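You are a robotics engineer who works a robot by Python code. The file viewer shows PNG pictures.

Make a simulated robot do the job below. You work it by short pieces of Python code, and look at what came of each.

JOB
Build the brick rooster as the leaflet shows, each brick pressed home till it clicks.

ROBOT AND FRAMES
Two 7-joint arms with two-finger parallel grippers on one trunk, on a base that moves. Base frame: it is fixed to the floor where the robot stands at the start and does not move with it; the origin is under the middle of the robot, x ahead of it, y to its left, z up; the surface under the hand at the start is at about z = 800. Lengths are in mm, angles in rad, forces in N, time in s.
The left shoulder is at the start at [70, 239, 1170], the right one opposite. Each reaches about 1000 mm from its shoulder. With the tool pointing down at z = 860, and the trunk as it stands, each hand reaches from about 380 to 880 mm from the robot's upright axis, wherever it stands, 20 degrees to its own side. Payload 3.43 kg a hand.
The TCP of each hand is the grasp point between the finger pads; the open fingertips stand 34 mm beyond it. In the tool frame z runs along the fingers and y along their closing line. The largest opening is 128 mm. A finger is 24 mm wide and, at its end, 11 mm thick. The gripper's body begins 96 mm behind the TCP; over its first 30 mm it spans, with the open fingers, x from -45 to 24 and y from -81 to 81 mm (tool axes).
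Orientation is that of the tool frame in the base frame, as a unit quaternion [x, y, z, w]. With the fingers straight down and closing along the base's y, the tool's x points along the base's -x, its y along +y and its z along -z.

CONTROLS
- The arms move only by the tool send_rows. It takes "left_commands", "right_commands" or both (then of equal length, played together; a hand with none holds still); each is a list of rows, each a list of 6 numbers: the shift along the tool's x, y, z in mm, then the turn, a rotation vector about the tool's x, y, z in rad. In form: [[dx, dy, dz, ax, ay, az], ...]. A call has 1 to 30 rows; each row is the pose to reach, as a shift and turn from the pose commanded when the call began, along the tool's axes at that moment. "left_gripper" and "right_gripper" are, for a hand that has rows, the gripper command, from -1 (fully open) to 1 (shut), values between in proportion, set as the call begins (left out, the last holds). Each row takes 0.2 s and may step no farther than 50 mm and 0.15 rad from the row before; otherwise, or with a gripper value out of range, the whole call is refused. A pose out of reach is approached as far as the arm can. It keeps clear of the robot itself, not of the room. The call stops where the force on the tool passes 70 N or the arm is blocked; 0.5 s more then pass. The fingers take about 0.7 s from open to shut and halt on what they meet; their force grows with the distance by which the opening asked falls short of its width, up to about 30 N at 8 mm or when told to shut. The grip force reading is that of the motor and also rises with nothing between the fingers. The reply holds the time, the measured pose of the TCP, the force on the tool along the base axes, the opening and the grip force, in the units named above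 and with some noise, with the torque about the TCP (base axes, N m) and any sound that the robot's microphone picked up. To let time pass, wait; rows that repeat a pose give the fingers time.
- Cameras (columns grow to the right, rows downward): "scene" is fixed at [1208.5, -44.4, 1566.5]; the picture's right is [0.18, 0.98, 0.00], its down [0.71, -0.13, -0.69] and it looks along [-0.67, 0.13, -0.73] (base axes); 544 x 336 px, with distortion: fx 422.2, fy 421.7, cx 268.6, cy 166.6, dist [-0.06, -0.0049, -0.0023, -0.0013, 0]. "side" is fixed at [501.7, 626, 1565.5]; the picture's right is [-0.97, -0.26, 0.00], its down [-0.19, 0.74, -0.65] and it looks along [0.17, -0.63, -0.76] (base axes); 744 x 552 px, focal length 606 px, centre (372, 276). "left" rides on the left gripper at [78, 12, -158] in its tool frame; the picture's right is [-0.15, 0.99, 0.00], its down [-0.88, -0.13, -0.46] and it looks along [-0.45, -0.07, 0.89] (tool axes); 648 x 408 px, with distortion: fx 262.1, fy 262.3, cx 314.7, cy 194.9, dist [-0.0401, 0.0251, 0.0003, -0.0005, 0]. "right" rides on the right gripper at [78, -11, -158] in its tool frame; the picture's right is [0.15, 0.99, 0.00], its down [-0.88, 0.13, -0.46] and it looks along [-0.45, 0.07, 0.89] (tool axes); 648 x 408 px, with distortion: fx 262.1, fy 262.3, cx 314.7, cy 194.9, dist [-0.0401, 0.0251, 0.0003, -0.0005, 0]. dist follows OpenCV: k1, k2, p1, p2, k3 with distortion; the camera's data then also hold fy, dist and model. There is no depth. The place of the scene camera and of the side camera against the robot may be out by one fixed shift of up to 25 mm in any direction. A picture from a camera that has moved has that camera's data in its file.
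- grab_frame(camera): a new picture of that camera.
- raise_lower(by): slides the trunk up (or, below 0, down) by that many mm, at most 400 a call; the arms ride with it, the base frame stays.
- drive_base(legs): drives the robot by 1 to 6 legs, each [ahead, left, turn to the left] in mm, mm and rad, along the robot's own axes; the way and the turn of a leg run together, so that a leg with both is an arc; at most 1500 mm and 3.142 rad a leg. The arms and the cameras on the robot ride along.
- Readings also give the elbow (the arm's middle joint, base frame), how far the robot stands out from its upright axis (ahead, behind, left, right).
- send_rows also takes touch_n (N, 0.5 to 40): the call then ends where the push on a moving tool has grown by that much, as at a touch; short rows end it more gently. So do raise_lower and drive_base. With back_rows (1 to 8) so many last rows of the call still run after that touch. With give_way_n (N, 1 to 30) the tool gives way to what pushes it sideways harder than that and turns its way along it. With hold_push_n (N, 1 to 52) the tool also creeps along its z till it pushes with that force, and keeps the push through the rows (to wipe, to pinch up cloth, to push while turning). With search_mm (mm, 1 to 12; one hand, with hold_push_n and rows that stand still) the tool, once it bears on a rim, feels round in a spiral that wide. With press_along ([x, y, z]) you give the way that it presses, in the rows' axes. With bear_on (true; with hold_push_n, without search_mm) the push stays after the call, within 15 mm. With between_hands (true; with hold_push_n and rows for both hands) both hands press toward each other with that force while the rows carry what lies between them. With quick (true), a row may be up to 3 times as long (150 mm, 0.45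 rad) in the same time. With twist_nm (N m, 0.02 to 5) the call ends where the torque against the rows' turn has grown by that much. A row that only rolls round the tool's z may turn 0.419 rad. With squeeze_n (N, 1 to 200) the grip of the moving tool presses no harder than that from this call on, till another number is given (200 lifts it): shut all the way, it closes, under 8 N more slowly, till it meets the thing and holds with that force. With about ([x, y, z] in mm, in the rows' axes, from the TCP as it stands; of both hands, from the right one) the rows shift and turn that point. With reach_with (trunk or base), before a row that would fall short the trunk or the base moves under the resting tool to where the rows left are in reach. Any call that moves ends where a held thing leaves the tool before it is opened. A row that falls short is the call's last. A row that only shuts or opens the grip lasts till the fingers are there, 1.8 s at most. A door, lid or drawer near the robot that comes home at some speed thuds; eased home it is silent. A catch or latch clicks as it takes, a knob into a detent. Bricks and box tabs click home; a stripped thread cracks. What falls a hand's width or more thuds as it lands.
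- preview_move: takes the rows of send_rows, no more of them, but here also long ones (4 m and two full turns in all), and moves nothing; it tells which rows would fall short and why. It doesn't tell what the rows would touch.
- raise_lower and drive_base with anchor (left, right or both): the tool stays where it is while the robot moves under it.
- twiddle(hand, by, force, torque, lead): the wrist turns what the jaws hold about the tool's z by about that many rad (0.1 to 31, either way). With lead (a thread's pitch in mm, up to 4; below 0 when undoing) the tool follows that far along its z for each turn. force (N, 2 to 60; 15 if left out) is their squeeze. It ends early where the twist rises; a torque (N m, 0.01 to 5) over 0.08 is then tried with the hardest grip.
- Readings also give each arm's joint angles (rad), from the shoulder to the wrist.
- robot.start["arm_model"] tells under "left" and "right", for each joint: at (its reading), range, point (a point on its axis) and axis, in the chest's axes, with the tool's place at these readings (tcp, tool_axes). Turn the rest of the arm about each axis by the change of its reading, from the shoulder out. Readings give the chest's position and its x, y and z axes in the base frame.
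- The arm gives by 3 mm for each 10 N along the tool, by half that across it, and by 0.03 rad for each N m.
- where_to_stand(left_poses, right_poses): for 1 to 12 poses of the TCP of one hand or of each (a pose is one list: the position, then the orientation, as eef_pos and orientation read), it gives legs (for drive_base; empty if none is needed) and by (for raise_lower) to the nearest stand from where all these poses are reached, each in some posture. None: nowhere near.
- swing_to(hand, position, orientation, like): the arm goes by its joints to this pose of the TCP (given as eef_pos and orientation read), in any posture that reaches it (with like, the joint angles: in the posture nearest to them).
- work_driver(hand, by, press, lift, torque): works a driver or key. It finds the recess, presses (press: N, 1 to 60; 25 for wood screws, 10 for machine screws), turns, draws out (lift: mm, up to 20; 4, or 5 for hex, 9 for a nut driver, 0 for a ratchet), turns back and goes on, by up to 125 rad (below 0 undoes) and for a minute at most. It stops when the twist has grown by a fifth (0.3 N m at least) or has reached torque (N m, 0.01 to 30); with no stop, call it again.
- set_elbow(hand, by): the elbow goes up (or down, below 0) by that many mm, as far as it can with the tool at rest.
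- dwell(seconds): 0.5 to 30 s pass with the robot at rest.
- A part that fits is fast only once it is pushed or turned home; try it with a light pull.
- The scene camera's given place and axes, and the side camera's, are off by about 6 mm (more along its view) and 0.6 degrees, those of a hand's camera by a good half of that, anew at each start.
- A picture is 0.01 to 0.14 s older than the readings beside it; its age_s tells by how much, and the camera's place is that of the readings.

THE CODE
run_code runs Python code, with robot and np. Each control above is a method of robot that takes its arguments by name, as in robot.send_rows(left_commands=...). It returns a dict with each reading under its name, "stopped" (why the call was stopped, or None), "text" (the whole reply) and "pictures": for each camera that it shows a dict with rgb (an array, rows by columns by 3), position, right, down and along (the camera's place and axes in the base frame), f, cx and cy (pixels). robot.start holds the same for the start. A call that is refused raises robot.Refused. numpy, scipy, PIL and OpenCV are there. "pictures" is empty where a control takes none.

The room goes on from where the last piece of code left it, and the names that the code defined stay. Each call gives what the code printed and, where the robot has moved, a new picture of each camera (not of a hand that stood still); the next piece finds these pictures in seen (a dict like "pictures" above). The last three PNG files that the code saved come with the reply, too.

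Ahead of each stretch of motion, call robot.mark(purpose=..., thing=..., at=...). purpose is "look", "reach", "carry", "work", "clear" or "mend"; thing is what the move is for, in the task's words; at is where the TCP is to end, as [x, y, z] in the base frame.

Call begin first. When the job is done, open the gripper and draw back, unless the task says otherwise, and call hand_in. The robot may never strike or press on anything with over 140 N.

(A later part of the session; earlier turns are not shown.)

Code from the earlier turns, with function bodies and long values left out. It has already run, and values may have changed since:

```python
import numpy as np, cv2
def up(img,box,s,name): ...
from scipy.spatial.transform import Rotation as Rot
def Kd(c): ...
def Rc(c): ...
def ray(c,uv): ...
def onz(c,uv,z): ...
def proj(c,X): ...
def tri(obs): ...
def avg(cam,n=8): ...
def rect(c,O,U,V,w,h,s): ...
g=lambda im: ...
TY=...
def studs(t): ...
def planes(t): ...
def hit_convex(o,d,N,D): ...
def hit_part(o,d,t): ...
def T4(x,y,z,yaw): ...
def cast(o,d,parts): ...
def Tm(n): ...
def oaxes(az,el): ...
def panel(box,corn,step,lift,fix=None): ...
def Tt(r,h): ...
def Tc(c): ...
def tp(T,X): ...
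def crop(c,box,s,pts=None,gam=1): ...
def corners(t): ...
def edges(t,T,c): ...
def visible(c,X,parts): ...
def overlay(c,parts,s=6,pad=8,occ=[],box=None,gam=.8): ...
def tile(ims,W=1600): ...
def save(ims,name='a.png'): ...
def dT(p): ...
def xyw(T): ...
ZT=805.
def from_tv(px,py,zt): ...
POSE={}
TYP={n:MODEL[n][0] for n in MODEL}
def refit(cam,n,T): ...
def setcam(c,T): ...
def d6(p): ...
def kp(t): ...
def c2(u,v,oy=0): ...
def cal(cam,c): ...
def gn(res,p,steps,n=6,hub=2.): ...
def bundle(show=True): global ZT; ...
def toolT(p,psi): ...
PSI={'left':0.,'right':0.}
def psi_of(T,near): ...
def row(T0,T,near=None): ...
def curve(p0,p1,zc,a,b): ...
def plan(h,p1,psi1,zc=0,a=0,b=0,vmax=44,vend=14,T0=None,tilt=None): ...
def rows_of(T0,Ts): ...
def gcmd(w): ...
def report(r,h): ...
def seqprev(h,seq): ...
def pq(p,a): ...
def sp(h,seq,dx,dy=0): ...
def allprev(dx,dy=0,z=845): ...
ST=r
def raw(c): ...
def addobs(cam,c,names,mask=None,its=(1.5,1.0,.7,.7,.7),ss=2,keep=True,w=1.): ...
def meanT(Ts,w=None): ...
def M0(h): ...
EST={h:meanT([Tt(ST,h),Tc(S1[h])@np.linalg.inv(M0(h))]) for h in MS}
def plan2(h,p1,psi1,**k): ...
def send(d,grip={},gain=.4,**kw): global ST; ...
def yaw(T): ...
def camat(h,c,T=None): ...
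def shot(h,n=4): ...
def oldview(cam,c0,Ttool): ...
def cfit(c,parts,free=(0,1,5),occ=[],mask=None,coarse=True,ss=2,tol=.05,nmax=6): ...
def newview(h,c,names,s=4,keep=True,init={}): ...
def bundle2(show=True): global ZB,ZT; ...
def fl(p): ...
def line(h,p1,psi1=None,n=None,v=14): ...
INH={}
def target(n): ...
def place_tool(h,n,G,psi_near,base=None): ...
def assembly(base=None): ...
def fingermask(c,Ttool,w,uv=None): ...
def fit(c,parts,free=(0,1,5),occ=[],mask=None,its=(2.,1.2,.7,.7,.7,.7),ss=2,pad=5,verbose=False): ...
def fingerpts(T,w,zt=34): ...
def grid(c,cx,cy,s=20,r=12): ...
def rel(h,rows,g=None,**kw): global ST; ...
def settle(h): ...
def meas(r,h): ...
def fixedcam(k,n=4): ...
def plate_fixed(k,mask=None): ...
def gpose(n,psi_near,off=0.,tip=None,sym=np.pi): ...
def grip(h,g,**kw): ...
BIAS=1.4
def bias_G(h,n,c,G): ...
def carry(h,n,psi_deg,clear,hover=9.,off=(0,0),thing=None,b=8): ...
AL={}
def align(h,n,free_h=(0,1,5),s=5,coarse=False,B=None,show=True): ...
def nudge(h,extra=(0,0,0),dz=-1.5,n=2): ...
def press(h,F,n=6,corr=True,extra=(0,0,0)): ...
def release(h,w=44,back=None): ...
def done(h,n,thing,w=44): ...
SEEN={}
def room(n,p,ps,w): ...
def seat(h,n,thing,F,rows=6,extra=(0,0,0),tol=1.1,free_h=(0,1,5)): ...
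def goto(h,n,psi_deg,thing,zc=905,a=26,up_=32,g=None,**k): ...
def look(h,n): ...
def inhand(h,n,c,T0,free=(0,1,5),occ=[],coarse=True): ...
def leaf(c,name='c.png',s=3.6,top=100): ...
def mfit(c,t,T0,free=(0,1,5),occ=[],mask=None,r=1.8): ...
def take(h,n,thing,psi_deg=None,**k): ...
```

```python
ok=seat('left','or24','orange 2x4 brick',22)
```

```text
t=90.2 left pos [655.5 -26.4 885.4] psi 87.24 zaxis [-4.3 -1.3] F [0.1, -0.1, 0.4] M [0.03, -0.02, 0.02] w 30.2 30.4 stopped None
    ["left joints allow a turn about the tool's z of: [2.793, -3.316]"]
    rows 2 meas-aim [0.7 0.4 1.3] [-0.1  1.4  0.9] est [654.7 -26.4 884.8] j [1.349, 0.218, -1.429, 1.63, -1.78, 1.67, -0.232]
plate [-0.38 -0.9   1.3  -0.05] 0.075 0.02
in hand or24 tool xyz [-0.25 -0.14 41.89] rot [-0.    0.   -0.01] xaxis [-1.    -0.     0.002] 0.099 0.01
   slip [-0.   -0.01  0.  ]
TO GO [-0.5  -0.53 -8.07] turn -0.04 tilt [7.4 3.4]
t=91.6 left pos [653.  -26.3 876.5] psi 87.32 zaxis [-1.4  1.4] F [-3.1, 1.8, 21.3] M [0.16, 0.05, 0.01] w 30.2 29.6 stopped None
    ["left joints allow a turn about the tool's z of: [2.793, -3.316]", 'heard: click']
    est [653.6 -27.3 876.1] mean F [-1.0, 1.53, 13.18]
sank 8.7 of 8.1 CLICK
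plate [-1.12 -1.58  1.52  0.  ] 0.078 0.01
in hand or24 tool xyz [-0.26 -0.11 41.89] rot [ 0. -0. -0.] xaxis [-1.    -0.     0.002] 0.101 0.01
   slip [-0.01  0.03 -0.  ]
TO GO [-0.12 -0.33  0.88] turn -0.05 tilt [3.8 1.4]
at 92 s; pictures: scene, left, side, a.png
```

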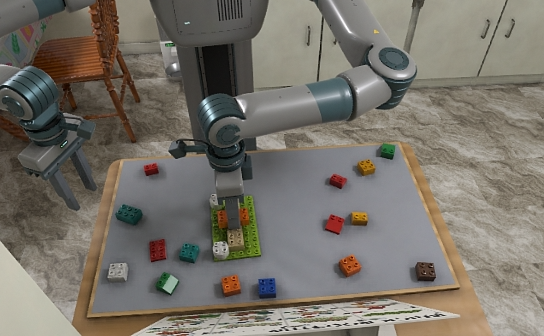

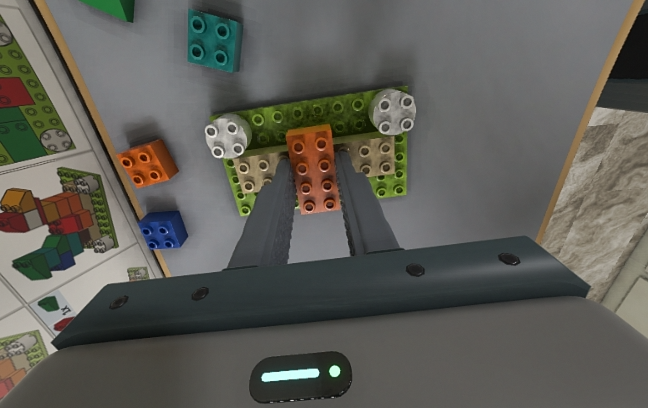

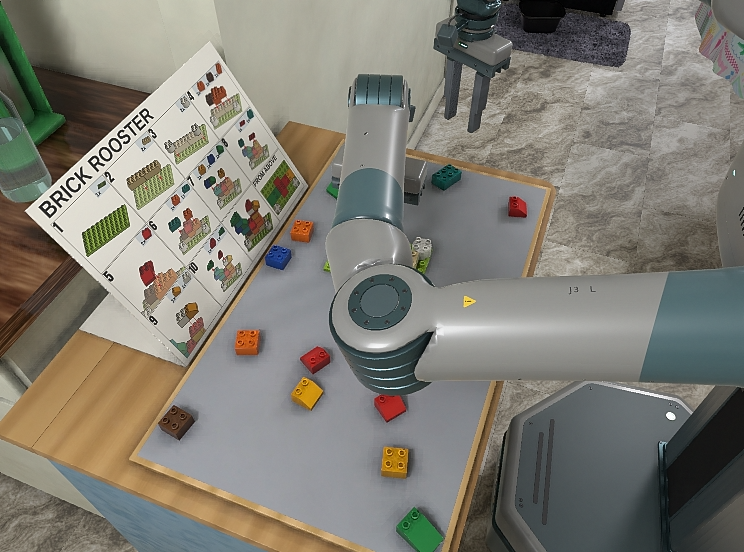

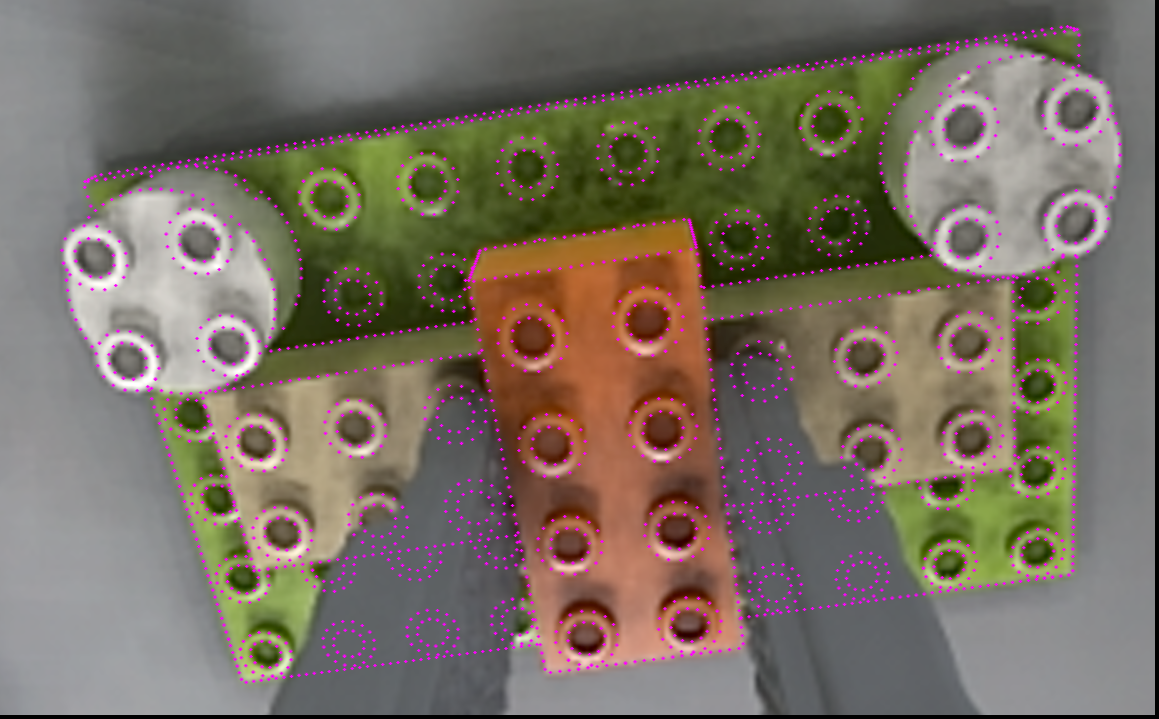

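```python
done('left','or24','orange 2x4 brick',44)
c=goto('left','brown',75,'brown 2x2 brick',zc=918,sym=np.pi/2)
```

```text
t=92.3 left pos [653.  -26.3 876.6] psi 87.32 zaxis [-1.4  1.4] F [-0.3, 0.9, 4.1] M [0.09, -0.18, 0.0] w 30.2 29.9 stopped None
    ["left joints allow a turn about the tool's z of: [2.793, -3.316]"]
    est [653.6 -27.3 876.2] mean F None
t=93.3 left pos [653.3 -26.4 874.9] psi 87.32 zaxis [-1.3  4.3] F [-0.5, -0.3, 0.1] M [0.02, 0.02, 0.02] w 44.5 0.0 stopped None
    ["left joints allow a turn about the tool's z of: [2.793, -3.316]"]
    est [653.8 -27.  875.4] mean F [-0.02, -0.69, 0.17]
every row is in reach
t=96.6 left pos [842.5 332.6 881. ] psi 74.40 zaxis [-4.8 -3.6] F [0.1, -0.3, 0.5] M [-0.01, 0.01, 0.0] w 44.5 0.1 stopped None
    ["left joints allow a turn about the tool's z of: [1.571, -4.538]"]
    rows 13 meas-aim [ 0.7  1.4 -2.2] [-4.2  4.8 -4.6] est [842.9 331.5 881. ] j [1.403, 0.562, -1.396, 0.991, -1.731, 1.562, -1.424]
seen brown [-0.69  0.07  0.   -0.06] 0.073 0.03
at 97 s; pictures: scene, left, side, a.png
```

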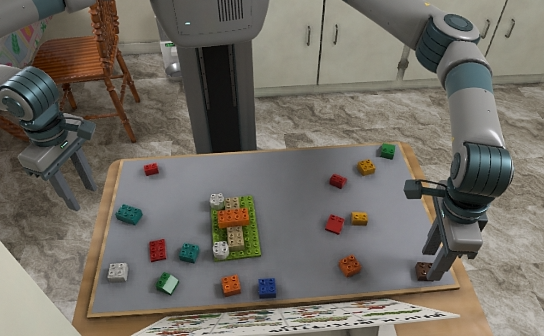

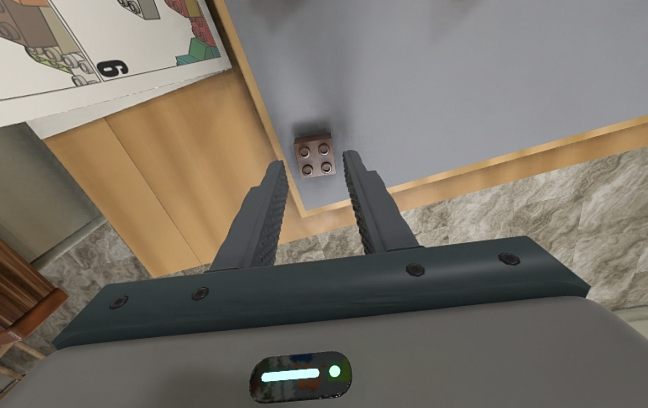

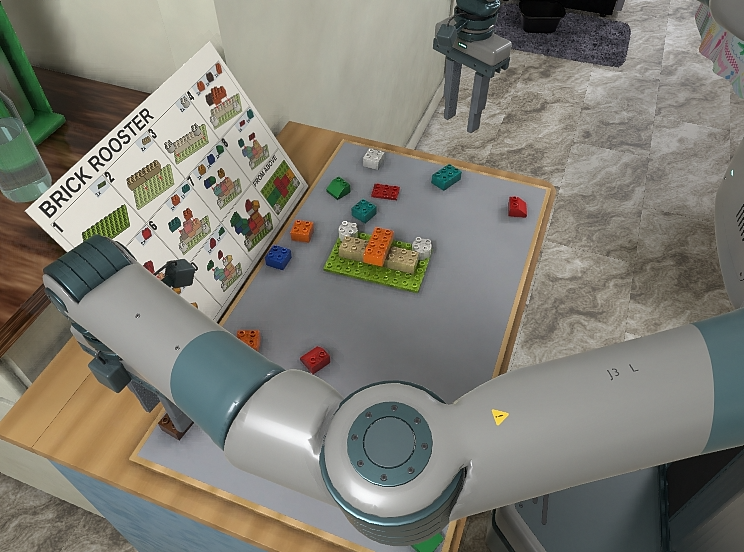

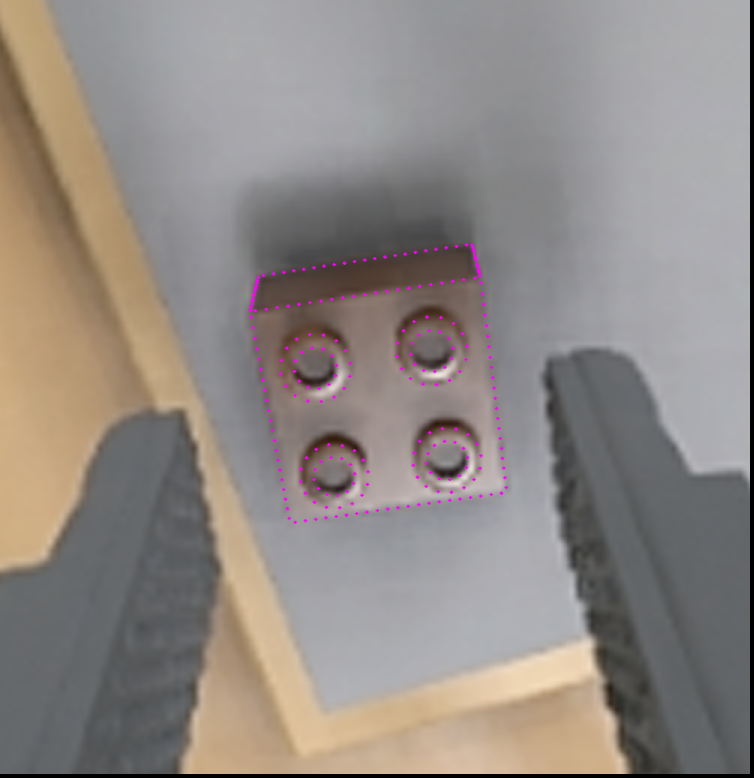

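```python
c=take('left','brown','brown 2x2 brick',sym=np.pi/2)
r=carry('left','brown',-3,ZT+76,hover=10,off=(-4,0),thing='brown 2x2 brick',b=20)
align('left','brown')
```

```text
t=97.9 left pos [841.5 331.1 850. ] psi 75.05 zaxis [ 3.7 -4.8] F [0.7, -0.4, -0.4] M [0.02, 0.01, 0.0] w 44.5 0.2 stopped None
    ["left joints allow a turn about the tool's z of: [1.571, -4.538]"]
    rows 3 meas-aim [ 0.   1.  -0.8] [-4.9 -3.4  4.8] est [841.7 331.2 850.3] j [1.365, 0.559, -1.403, 0.981, -1.745, 1.513, -1.421]
t=99.1 left pos [841.  330.3 850.1] psi 75.05 zaxis [ 3.7 -4.8] F [0.0, 0.6, 0.3] M [-0.01, -0.02, -0.01] w 30.4 30.5 stopped None
    ["left joints allow a turn about the tool's z of: [1.571, -4.538]"]
    rows 1 meas-aim [-0.5 -1.  -0.5] [-0.6 -0.7  2.7] est [841.4 330.7 850.1] j [1.365, 0.559, -1.403, 0.986, -1.747, 1.513, -1.414]
in hand brown tool xyz [ 0.73 -0.35 42.12] rot [ 0.    0.   -0.17] xaxis [ 0.008 -1.     0.004] 0.094 0.01
moved [ 0.06 -0.64  0.   -0.16]
in hand brown tool xyz [ 1.65 -0.19 39.71] rot [ 0.    0.   -0.07] xaxis [ 0.009 -1.     0.004] 0.099 0.21
in hand brown tool xyz [ 1.27 -0.26 40.73] rot [-0.    0.   -0.03] xaxis [ 0.009 -1.     0.004] 0.093 0.01
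t=103.4 left pos [618.7 -26.2 884.7] psi -2.41 zaxis [0.1 4. ] F [-0.1, 0.4, 0.1] M [-0.02, 0.03, -0.01] w 30.4 29.7 stopped None
    ["left joints allow a turn about the tool's z of: [1.222, -4.712]"]
    rows 15 meas-aim [-0.2 -0.8  0.1] [ 3.6 -0.1 -1.9] est [618.8 -26.1 885.8] j [1.388, 0.239, -1.501, 1.752, -1.745, 1.632, -1.679]
plate [0.43 0.39 2.37 0.01] 0.071 0.03
in hand brown tool xyz [ 1.34 -0.14 40.73] rot [ 0.   -0.    0.22] xaxis [ 0.005 -1.     0.004] 0.076 0.03
   slip [ 0.07  0.13 -0.  ]
TO GO [ 4.65  0.7  -9.12] turn -0.12 tilt [-3.5 -6.8]
at 103 s; pictures: scene, left, side, b.png, a.png
```

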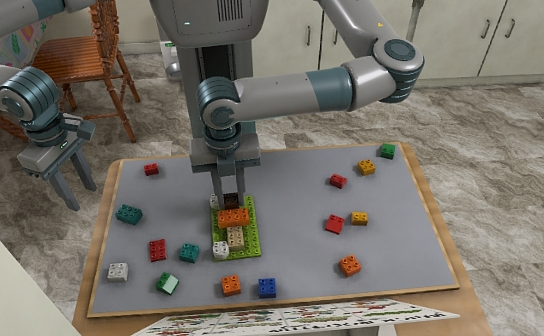

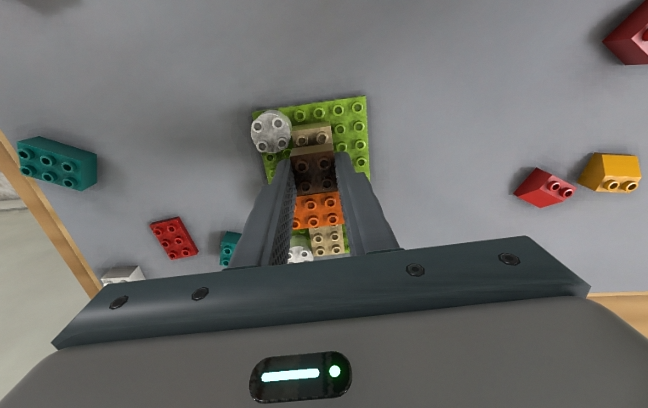

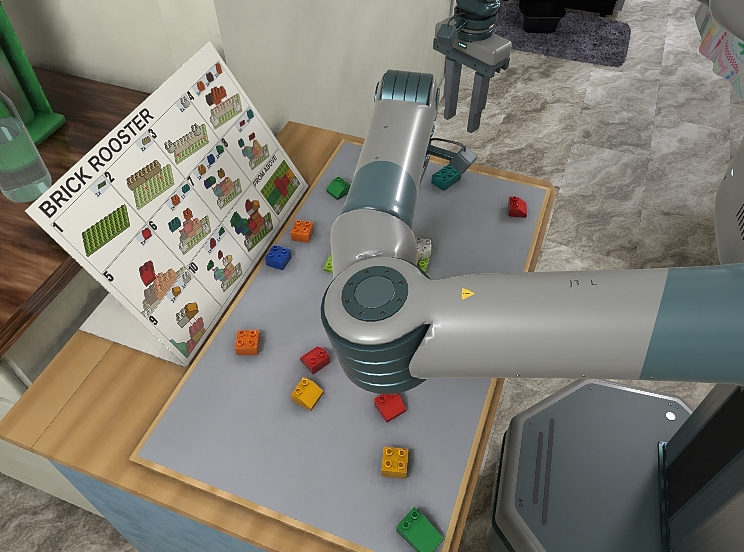

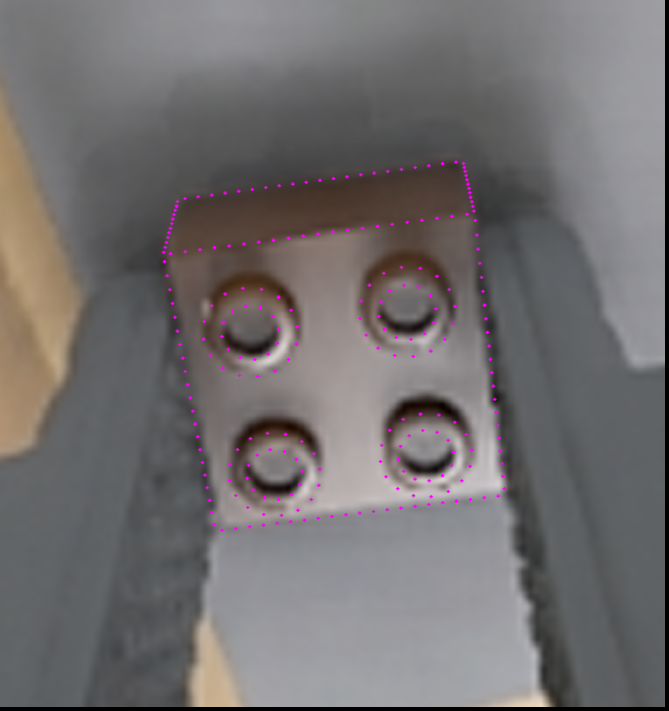

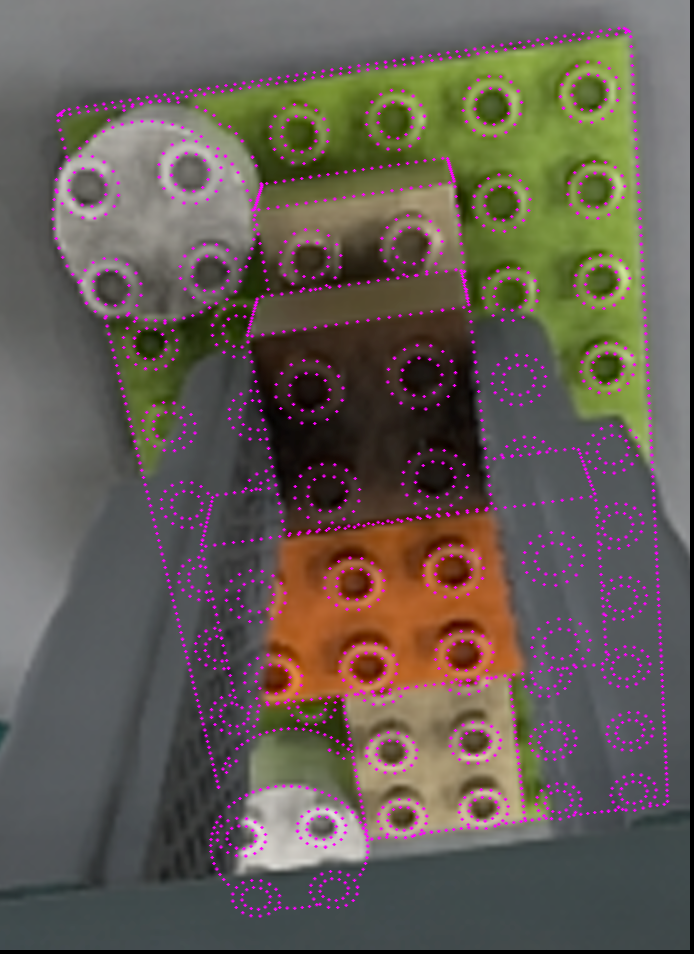

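```python
ok=seat('left','brown','brown 2x2 brick',22,extra=(.3,0,0))
```

```text
t=104.2 left pos [623.1 -24.2 883.3] psi -2.41 zaxis [0.1 6. ] F [0.2, 1.0, -0.4] M [-0.02, 0.03, 0.0] w 30.4 30.4 stopped None
    ["left joints allow a turn about the tool's z of: [1.222, -4.712]"]
    rows 2 meas-aim [-0.5  0.2 -0.2] [2.2 0.7 0.5] est [623.3 -25.2 883.5] j [1.386, 0.239, -1.501, 1.738, -1.747, 1.628, -1.693]
plate [ 0.6   0.24  1.82 -0.1 ] 0.068 0.03
in hand brown tool xyz [ 1.44 -0.15 40.73] rot [-0.   0.   0.6] xaxis [-0.006 -1.     0.004] 0.07 0.02
   slip [ 0.1  -0.01  0.  ]
TO GO [ 0.36 -0.25 -7.4 ] turn -0.74 tilt [-2.9 -8.5]
t=105.6 left pos [623.8 -24.2 879.7] psi -3.44 zaxis [-4.1 -1.9] F [-1.2, 3.1, 22.0] M [-0.13, 0.21, -0.05] w 30.4 29.9 stopped None
    ["left joints allow a turn about the tool's z of: [1.222, -4.887]"]
    est [623.7 -24.5 879.2] mean F [-0.56, 3.21, 18.62]
sank 4.3 of 7.4 no click
plate [ 0.26  0.33  1.51 -0.05] 0.065 0.02
in hand brown tool xyz [ 1.5  -0.07 40.73] rot [ 0.   -0.   -0.32] xaxis [-0.    -1.     0.004] 0.069 0.01
   slip [ 0.06  0.09 -0.  ]
TO GO [-0.26 -0.94 -3.41] turn 0.63 tilt [-0.5 -2. ]
at 106 s; pictures: scene, left, side, a.png
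```

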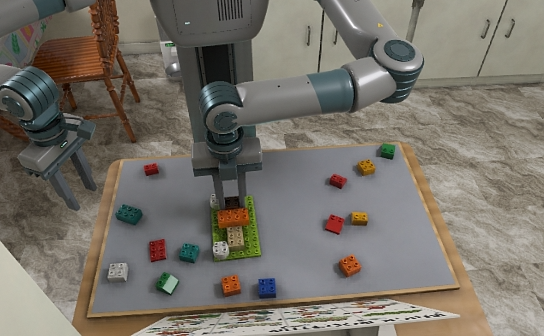

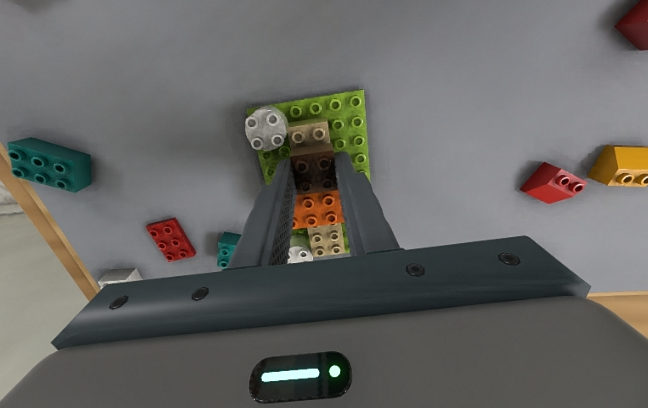

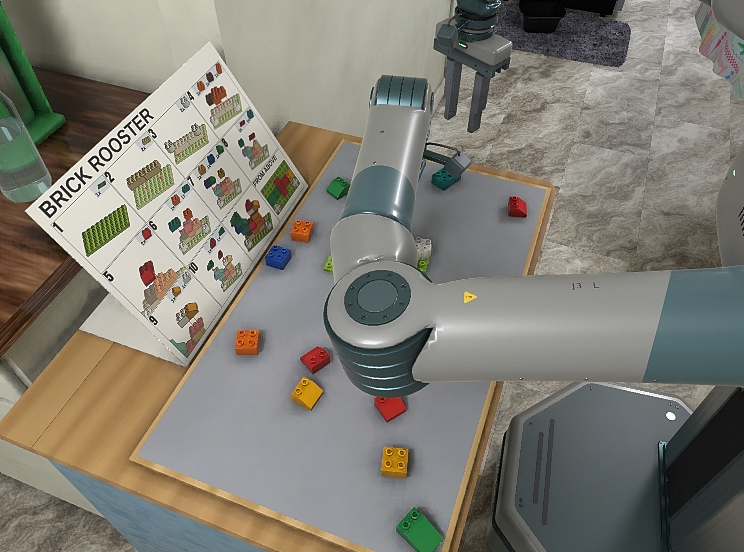

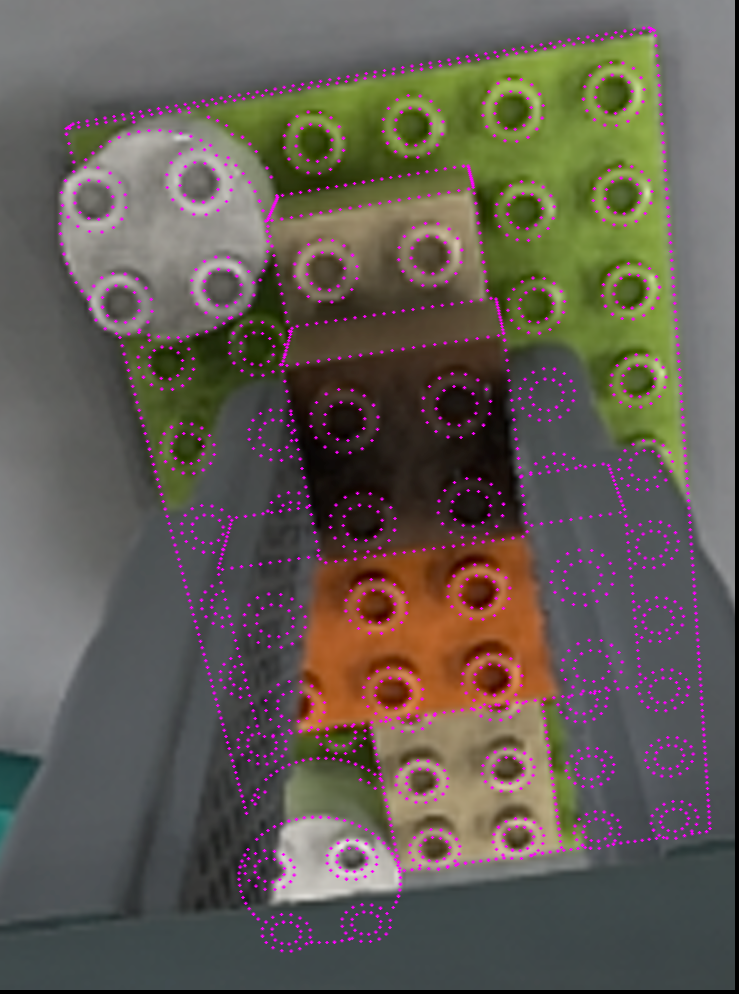

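```python
def slide(h,n,F=5,gain=1.4,rows=5):
    Ts=[]
    for f in np.minimum(1,np.arange(rows)/(rows-2.)):
        T=T4(*(AL['go']*[1,1,0]*gain*f),0)@EST[h];T[:3,:3]=Rot.from_euler('z',AL['turn']*f).as_matrix()@T[:3,:3];Ts.append(row(EST[h],T))
    r=rel(h,Ts,hold_push_n=F);align(h,n,B=AL['B'],show=False);return r
AL['go'][0]=0
r=slide('left','brown')
```

```text
t=106.9 left pos [623.8 -25.8 879.5] psi -2.52 zaxis [2.2 8. ] F [-0.3, 1.7, 2.7] M [0.04, 0.01, -0.01] w 30.4 30.2 stopped None
    ["left joints allow a turn about the tool's z of: [1.222, -4.712]"]
    est [624.1 -26.1 879.2] mean F None
plate [0.58 0.12 2.6  0.12] 0.069 0.03
in hand brown tool xyz [ 1.53 -0.07 40.73] rot [ 0.   -0.    0.07] xaxis [-0.001 -1.     0.004] 0.07 0.02
   slip [0.03 0.   0.  ]
TO GO [-0.33  0.3  -2.32] turn -0.15 tilt [ -5.5 -11.3]
at 107 s; pictures: scene, side
```

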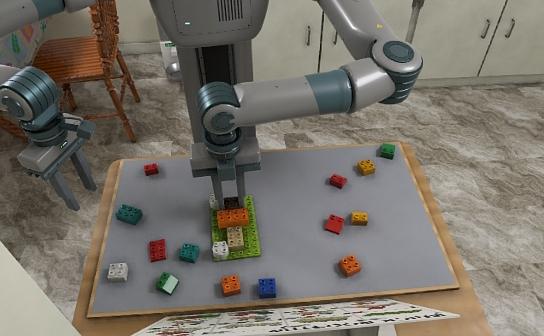

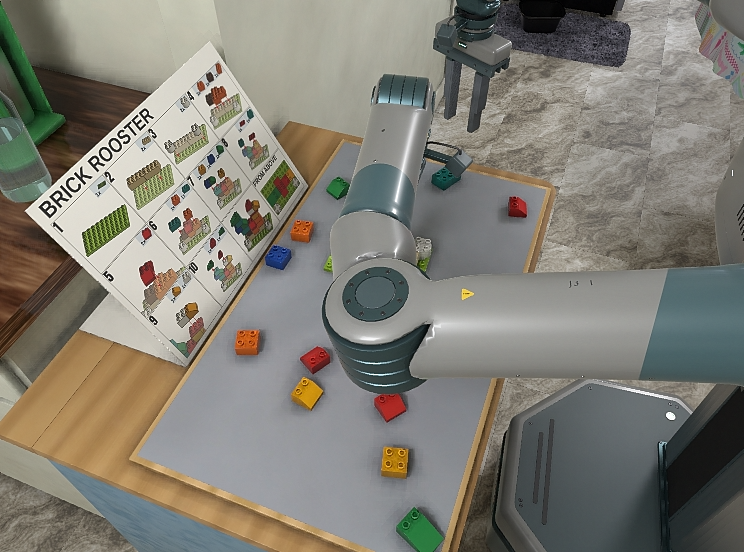

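```python
r=press('left',23,5,corr=False);align('left','brown',B=AL['B'])
```

```text
t=108.1 left pos [623.8 -26.4 875.9] psi -2.63 zaxis [4.1 5.9] F [-1.3, 1.2, 23.0] M [0.1, 0.16, 0.0] w 30.4 30.1 stopped None
    ["left joints allow a turn about the tool's z of: [1.222, -4.887]", 'heard: click']
    est [623.8 -26.1 875.6] mean F [-0.57, 1.23, 13.97]
sank 3.6 of 2.3 CLICK
plate [ 0.43 -0.06  1.96  0.03] 0.07 0.02
in hand brown tool xyz [ 1.41 -0.1  40.73] rot [-0.   -0.   -0.14] xaxis [ 0.001 -1.     0.004] 0.07 0.01
   slip [-0.12 -0.04 -0.  ]
TO GO [-0.34  0.25  0.68] turn -0.07 tilt [-7.  -9.6]
at 108 s; pictures: scene, left, side, a.png
```

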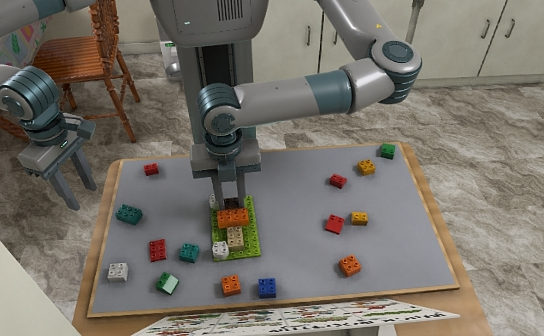

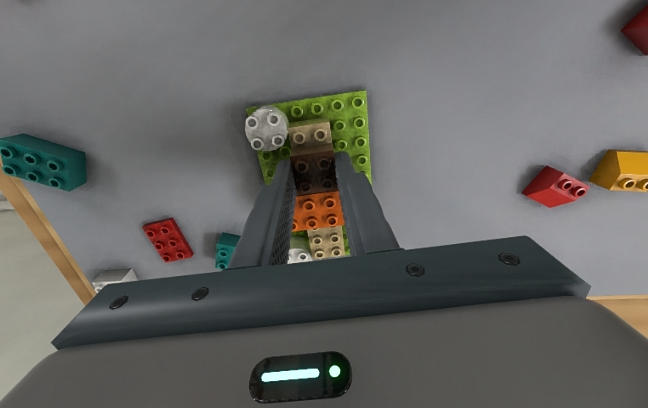

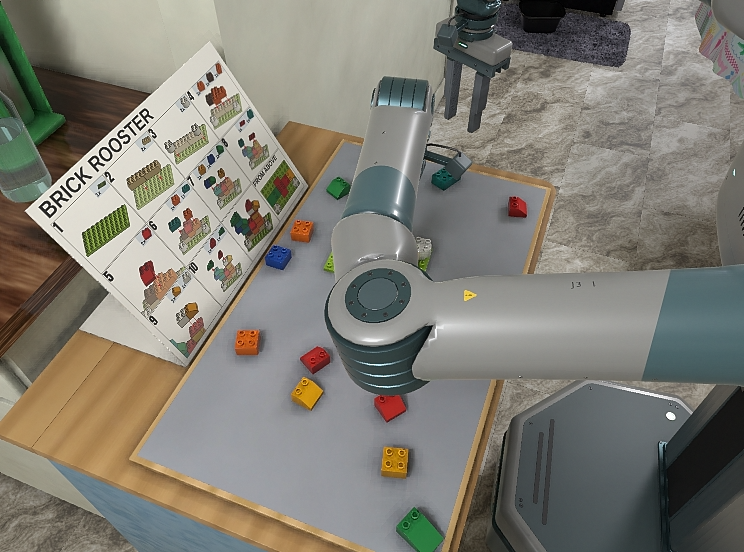

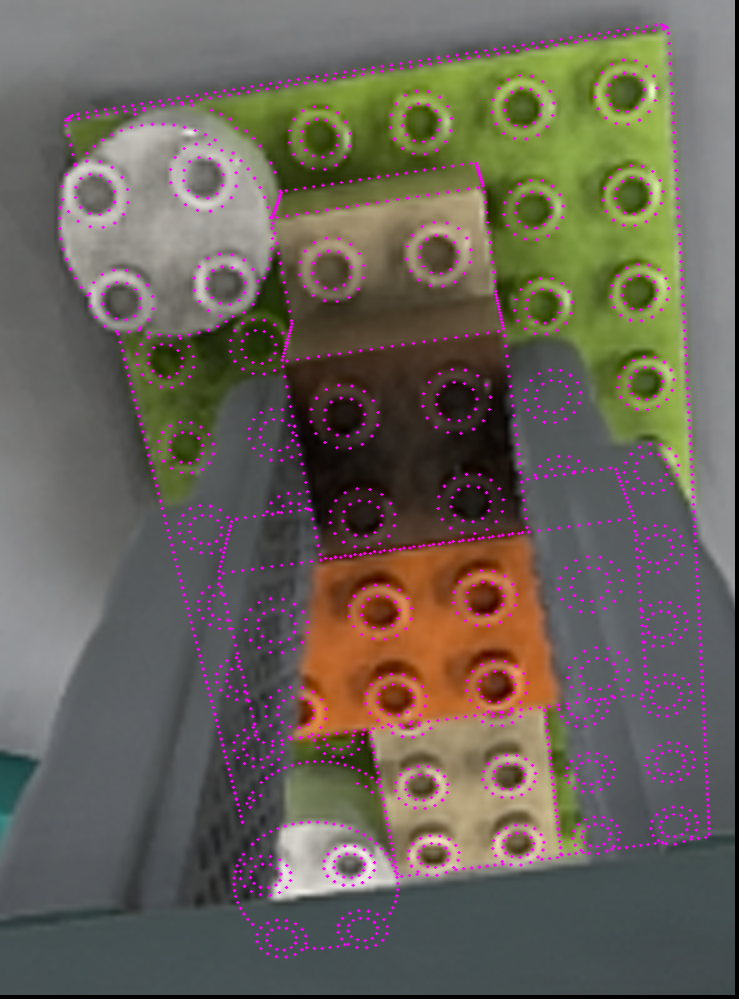

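```python
SKEW={'left':.002,'right':-.004}   # turn of a flat-sided brick about the tool's z when it lies square in the fingers
def snapG(h,n,G):
    if TY[TYP[n]][3]=='r': return G
    a=np.arctan2(G[1,0],G[0,0]);da=(a-SKEW[h]+np.pi/4)%(np.pi/2)-np.pi/4;G=G.copy();G[:3,:3]=Rot.from_euler('z',-da*.8).as_matrix()@G[:3,:3];return G
def align(h,n,free_h=(0,1,5),s=5,coarse=False,B=None,show=True):
    c=shot(h);Th=EST[h]@INH[h];mask=fingermask(c,EST[h],31.)
    if B is None: B=POSE['base'].copy();B[2,3]=ZT+BIAS
    B,e,st=cfit(c,assembly(B),free=(0,1,2,5),occ=[(TYP[n],Th)],mask=mask,coarse=coarse,nmax=4,tol=.08);print('plate',xyw(B)-xyw(POSE['base']),round(e,3),round(st,2))
    T,G=inhand(h,n,c,Th,free=free_h,occ=assembly(B),coarse=False);print('   slip',(G-INH[h])[:3,3].round(2));G=snapG(h,n,G)
    p,ps=place_tool(h,n,G,PSI[h],B);go=p-EST[h][:3,3]
    Tb=B@Tm(n);go[:2]=(Tb[:3,3]-(EST[h]@G)[:3,3])[:2];print('TO GO',go.round(2),'turn %.2f'%np.degrees(ps-PSI[h]),'tilt',(T[:2,2]*1000).round(1))
    if show: save([overlay(c,assembly(B)+[(TYP[n],T)],s,4)])
    AL.update(c=c,B=B,G=G,go=go,turn=ps-PSI[h],T=T);INH[h]=G
def seat(h,n,thing,F,rows=6,extra=(0,0,0),tol=1.0,free_h=(0,1,5)):
    robot.mark(purpose='work',thing=thing,at=fl(EST[h][:3,3]+AL['go']))
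    nudge(h,extra,dz=min(0,AL['go'][2]+5.3));align(h,n,B=AL['B'],show=False,free_h=free_h)
    if np.linalg.norm(AL['go'][:2])>tol: print('NOT PRESSED: still off');return False
    r=press(h,F,rows);align(h,n,B=AL['B'],free_h=free_h);return 'click' in r['text']
done('left','brown','brown 2x2 brick',44)
c=goto('left','orA',15,'orange 2x2 brick',zc=918,sym=np.pi/2)
```

```text
t=108.8 left pos [623.8 -26.5 875.9] psi -2.63 zaxis [2.1 6. ] F [-1.2, 1.0, 4.3] M [-0.04, -0.04, 0.02] w 30.4 29.6 stopped None
    ["left joints allow a turn about the tool's z of: [1.222, -4.712]"]
    est [623.8 -26.2 875.6] mean F None
t=109.8 left pos [624.1 -26.  876.1] psi -2.63 zaxis [2.1 6. ] F [0.0, 0.3, 0.1] M [-0.01, 0.0, -0.01] w 44.6 0.0 stopped None
    ["left joints allow a turn about the tool's z of: [1.222, -4.712]"]
    est [624.1 -25.7 875.8] mean F [-0.1, -0.34, 0.08]
every row is in reach
t=112.5 left pos [799.8 188.  880.9] psi 14.95 zaxis [-4.  -0.5] F [0.4, 0.0, -0.2] M [0.04, 0.01, 0.03] w 44.6 0.1 stopped None
    ["left joints allow a turn about the tool's z of: [0.873, -5.236]"]
    rows 10 meas-aim [ 1.   0.5 -2.5] [-1.   3.9 -5.4] est [799.8 186.9 880.7] j [1.412, 0.469, -1.457, 1.26, -1.717, 1.564, -2.094]
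seen orA [-0.51 -0.54  0.   -0.06] 0.051 0.0
at 112 s; pictures: scene, left, side, a.png
```

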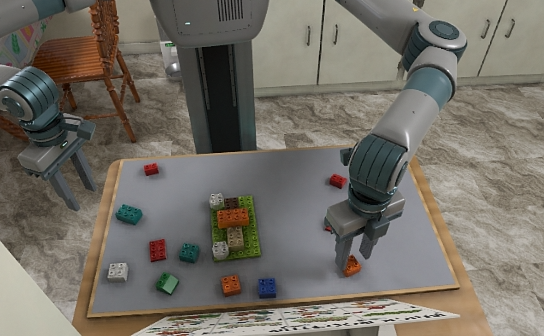

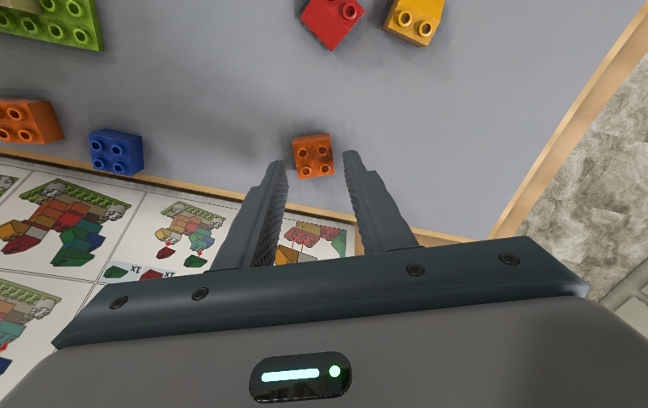

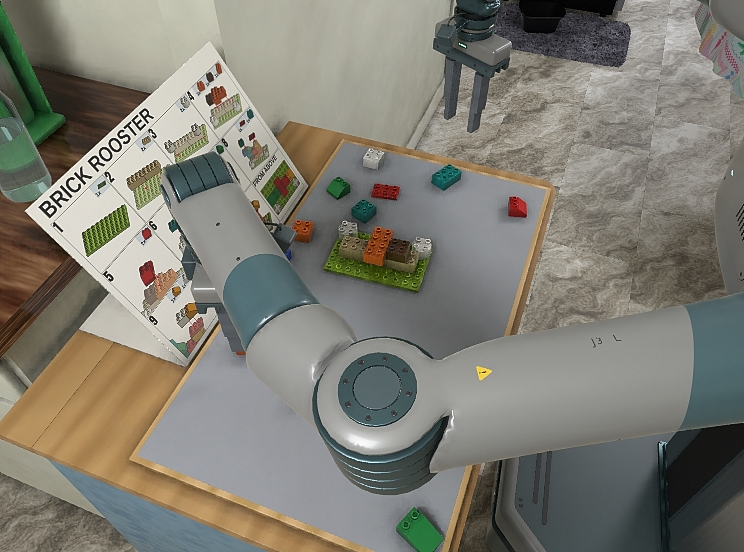

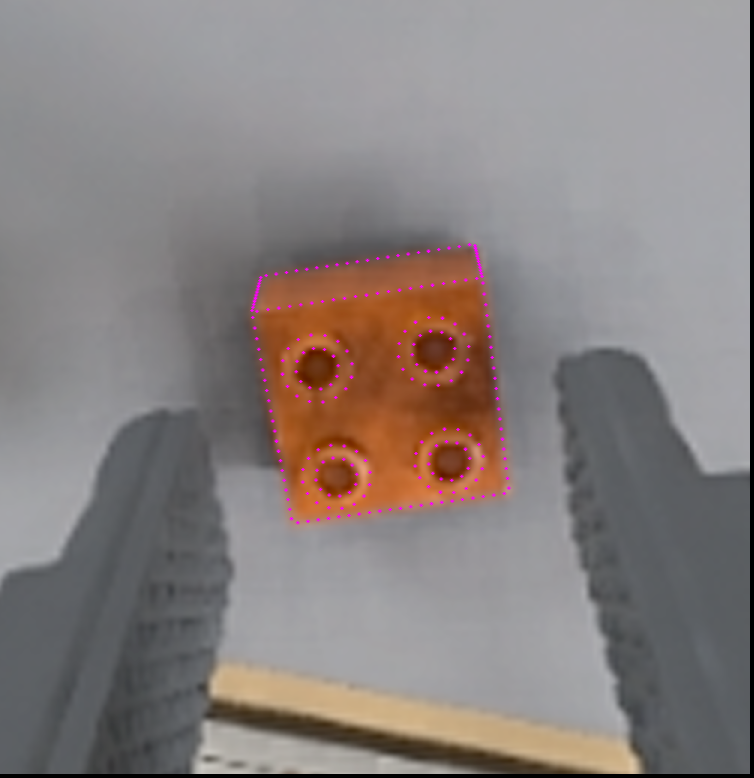

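```python
leaf(c)
c=take('left','orA','orange 2x2 brick',sym=np.pi/2)
r=carry('left','orA',-3,ZT+74,hover=10,off=(4,0),thing='orange 2x2 brick',b=20)
align('left','orA')
```

```text
t=113.6 left pos [796.1 184.3 849.9] psi 15.40 zaxis [ 2.2 -1.7] F [0.7, -0.1, 0.4] M [0.0, 0.05, 0.02] w 44.6 0.1 stopped None
    ["left joints allow a turn about the tool's z of: [0.873, -5.411]"]
    rows 3 meas-aim [-1.9 -0.7 -1.1] [-1.3 -1.2  4.1] est [796.8 185.3 850.1] j [1.374, 0.466, -1.47, 1.258, -1.744, 1.524, -2.084]
t=114.2 left pos [797.3 184.3 850.5] psi 15.29 zaxis [-1.7 -2.2] F [0.4, -0.8, 0.1] M [-0.03, 0.03, -0.04] w 30.5 29.6 stopped None
    ["left joints allow a turn about the tool's z of: [0.873, -5.411]"]
    rows 1 meas-aim [ 0.1 -0.9  0.2] [-0.3  3.3 -0.3] est [796.8 184.8 850.2] j [1.374, 0.464, -1.471, 1.255, -1.742, 1.525, -2.086]
in hand orA tool xyz [-1.37 -0.27 42.27] rot [0.   0.   1.02] xaxis [-1.     0.015 -0.001] 0.068 0.0
moved [-0.12 -1.01  0.    1.02]
in hand orA tool xyz [ 0.12 -0.13 38.91] rot [ 0.    0.   -0.32] xaxis [-1.     0.009 -0.001] 0.071 0.24
in hand orA tool xyz [-0.75 -0.21 40.87] rot [-0.   -0.   -0.11] xaxis [-1.     0.013 -0.001] 0.068 0.01
t=116.7 left pos [689.5 -29.8 887.7] psi -3.44 zaxis [ 1.9 -2.1] F [-0.1, 0.1, 0.7] M [0.04, 0.0, -0.05] w 30.5 29.9 stopped None
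    ["left joints allow a turn about the tool's z of: [1.047, -5.061]"]
    rows 10 meas-aim [ 0.6 -0.2  1.5] [-1.8 -2.7  0.7] est [689.7 -29.  887. ] j [1.414, 0.194, -1.499, 1.503, -1.731, 1.597, -1.897]
plate [ 0.63  0.09  1.23 -0.04] 0.073 0.01
in hand orA tool xyz [-0.69 -0.28 40.87] rot [ 0.   -0.    0.39] xaxis [-1.     0.019 -0.001] 0.07 0.03
   slip [ 0.06 -0.07  0.  ]
TO GO [ -3.86   0.56 -11.36] turn 0.51 tilt [-3.2  0.5]
at 117 s; pictures: scene, left, side, c.png, b.png, a.png
```

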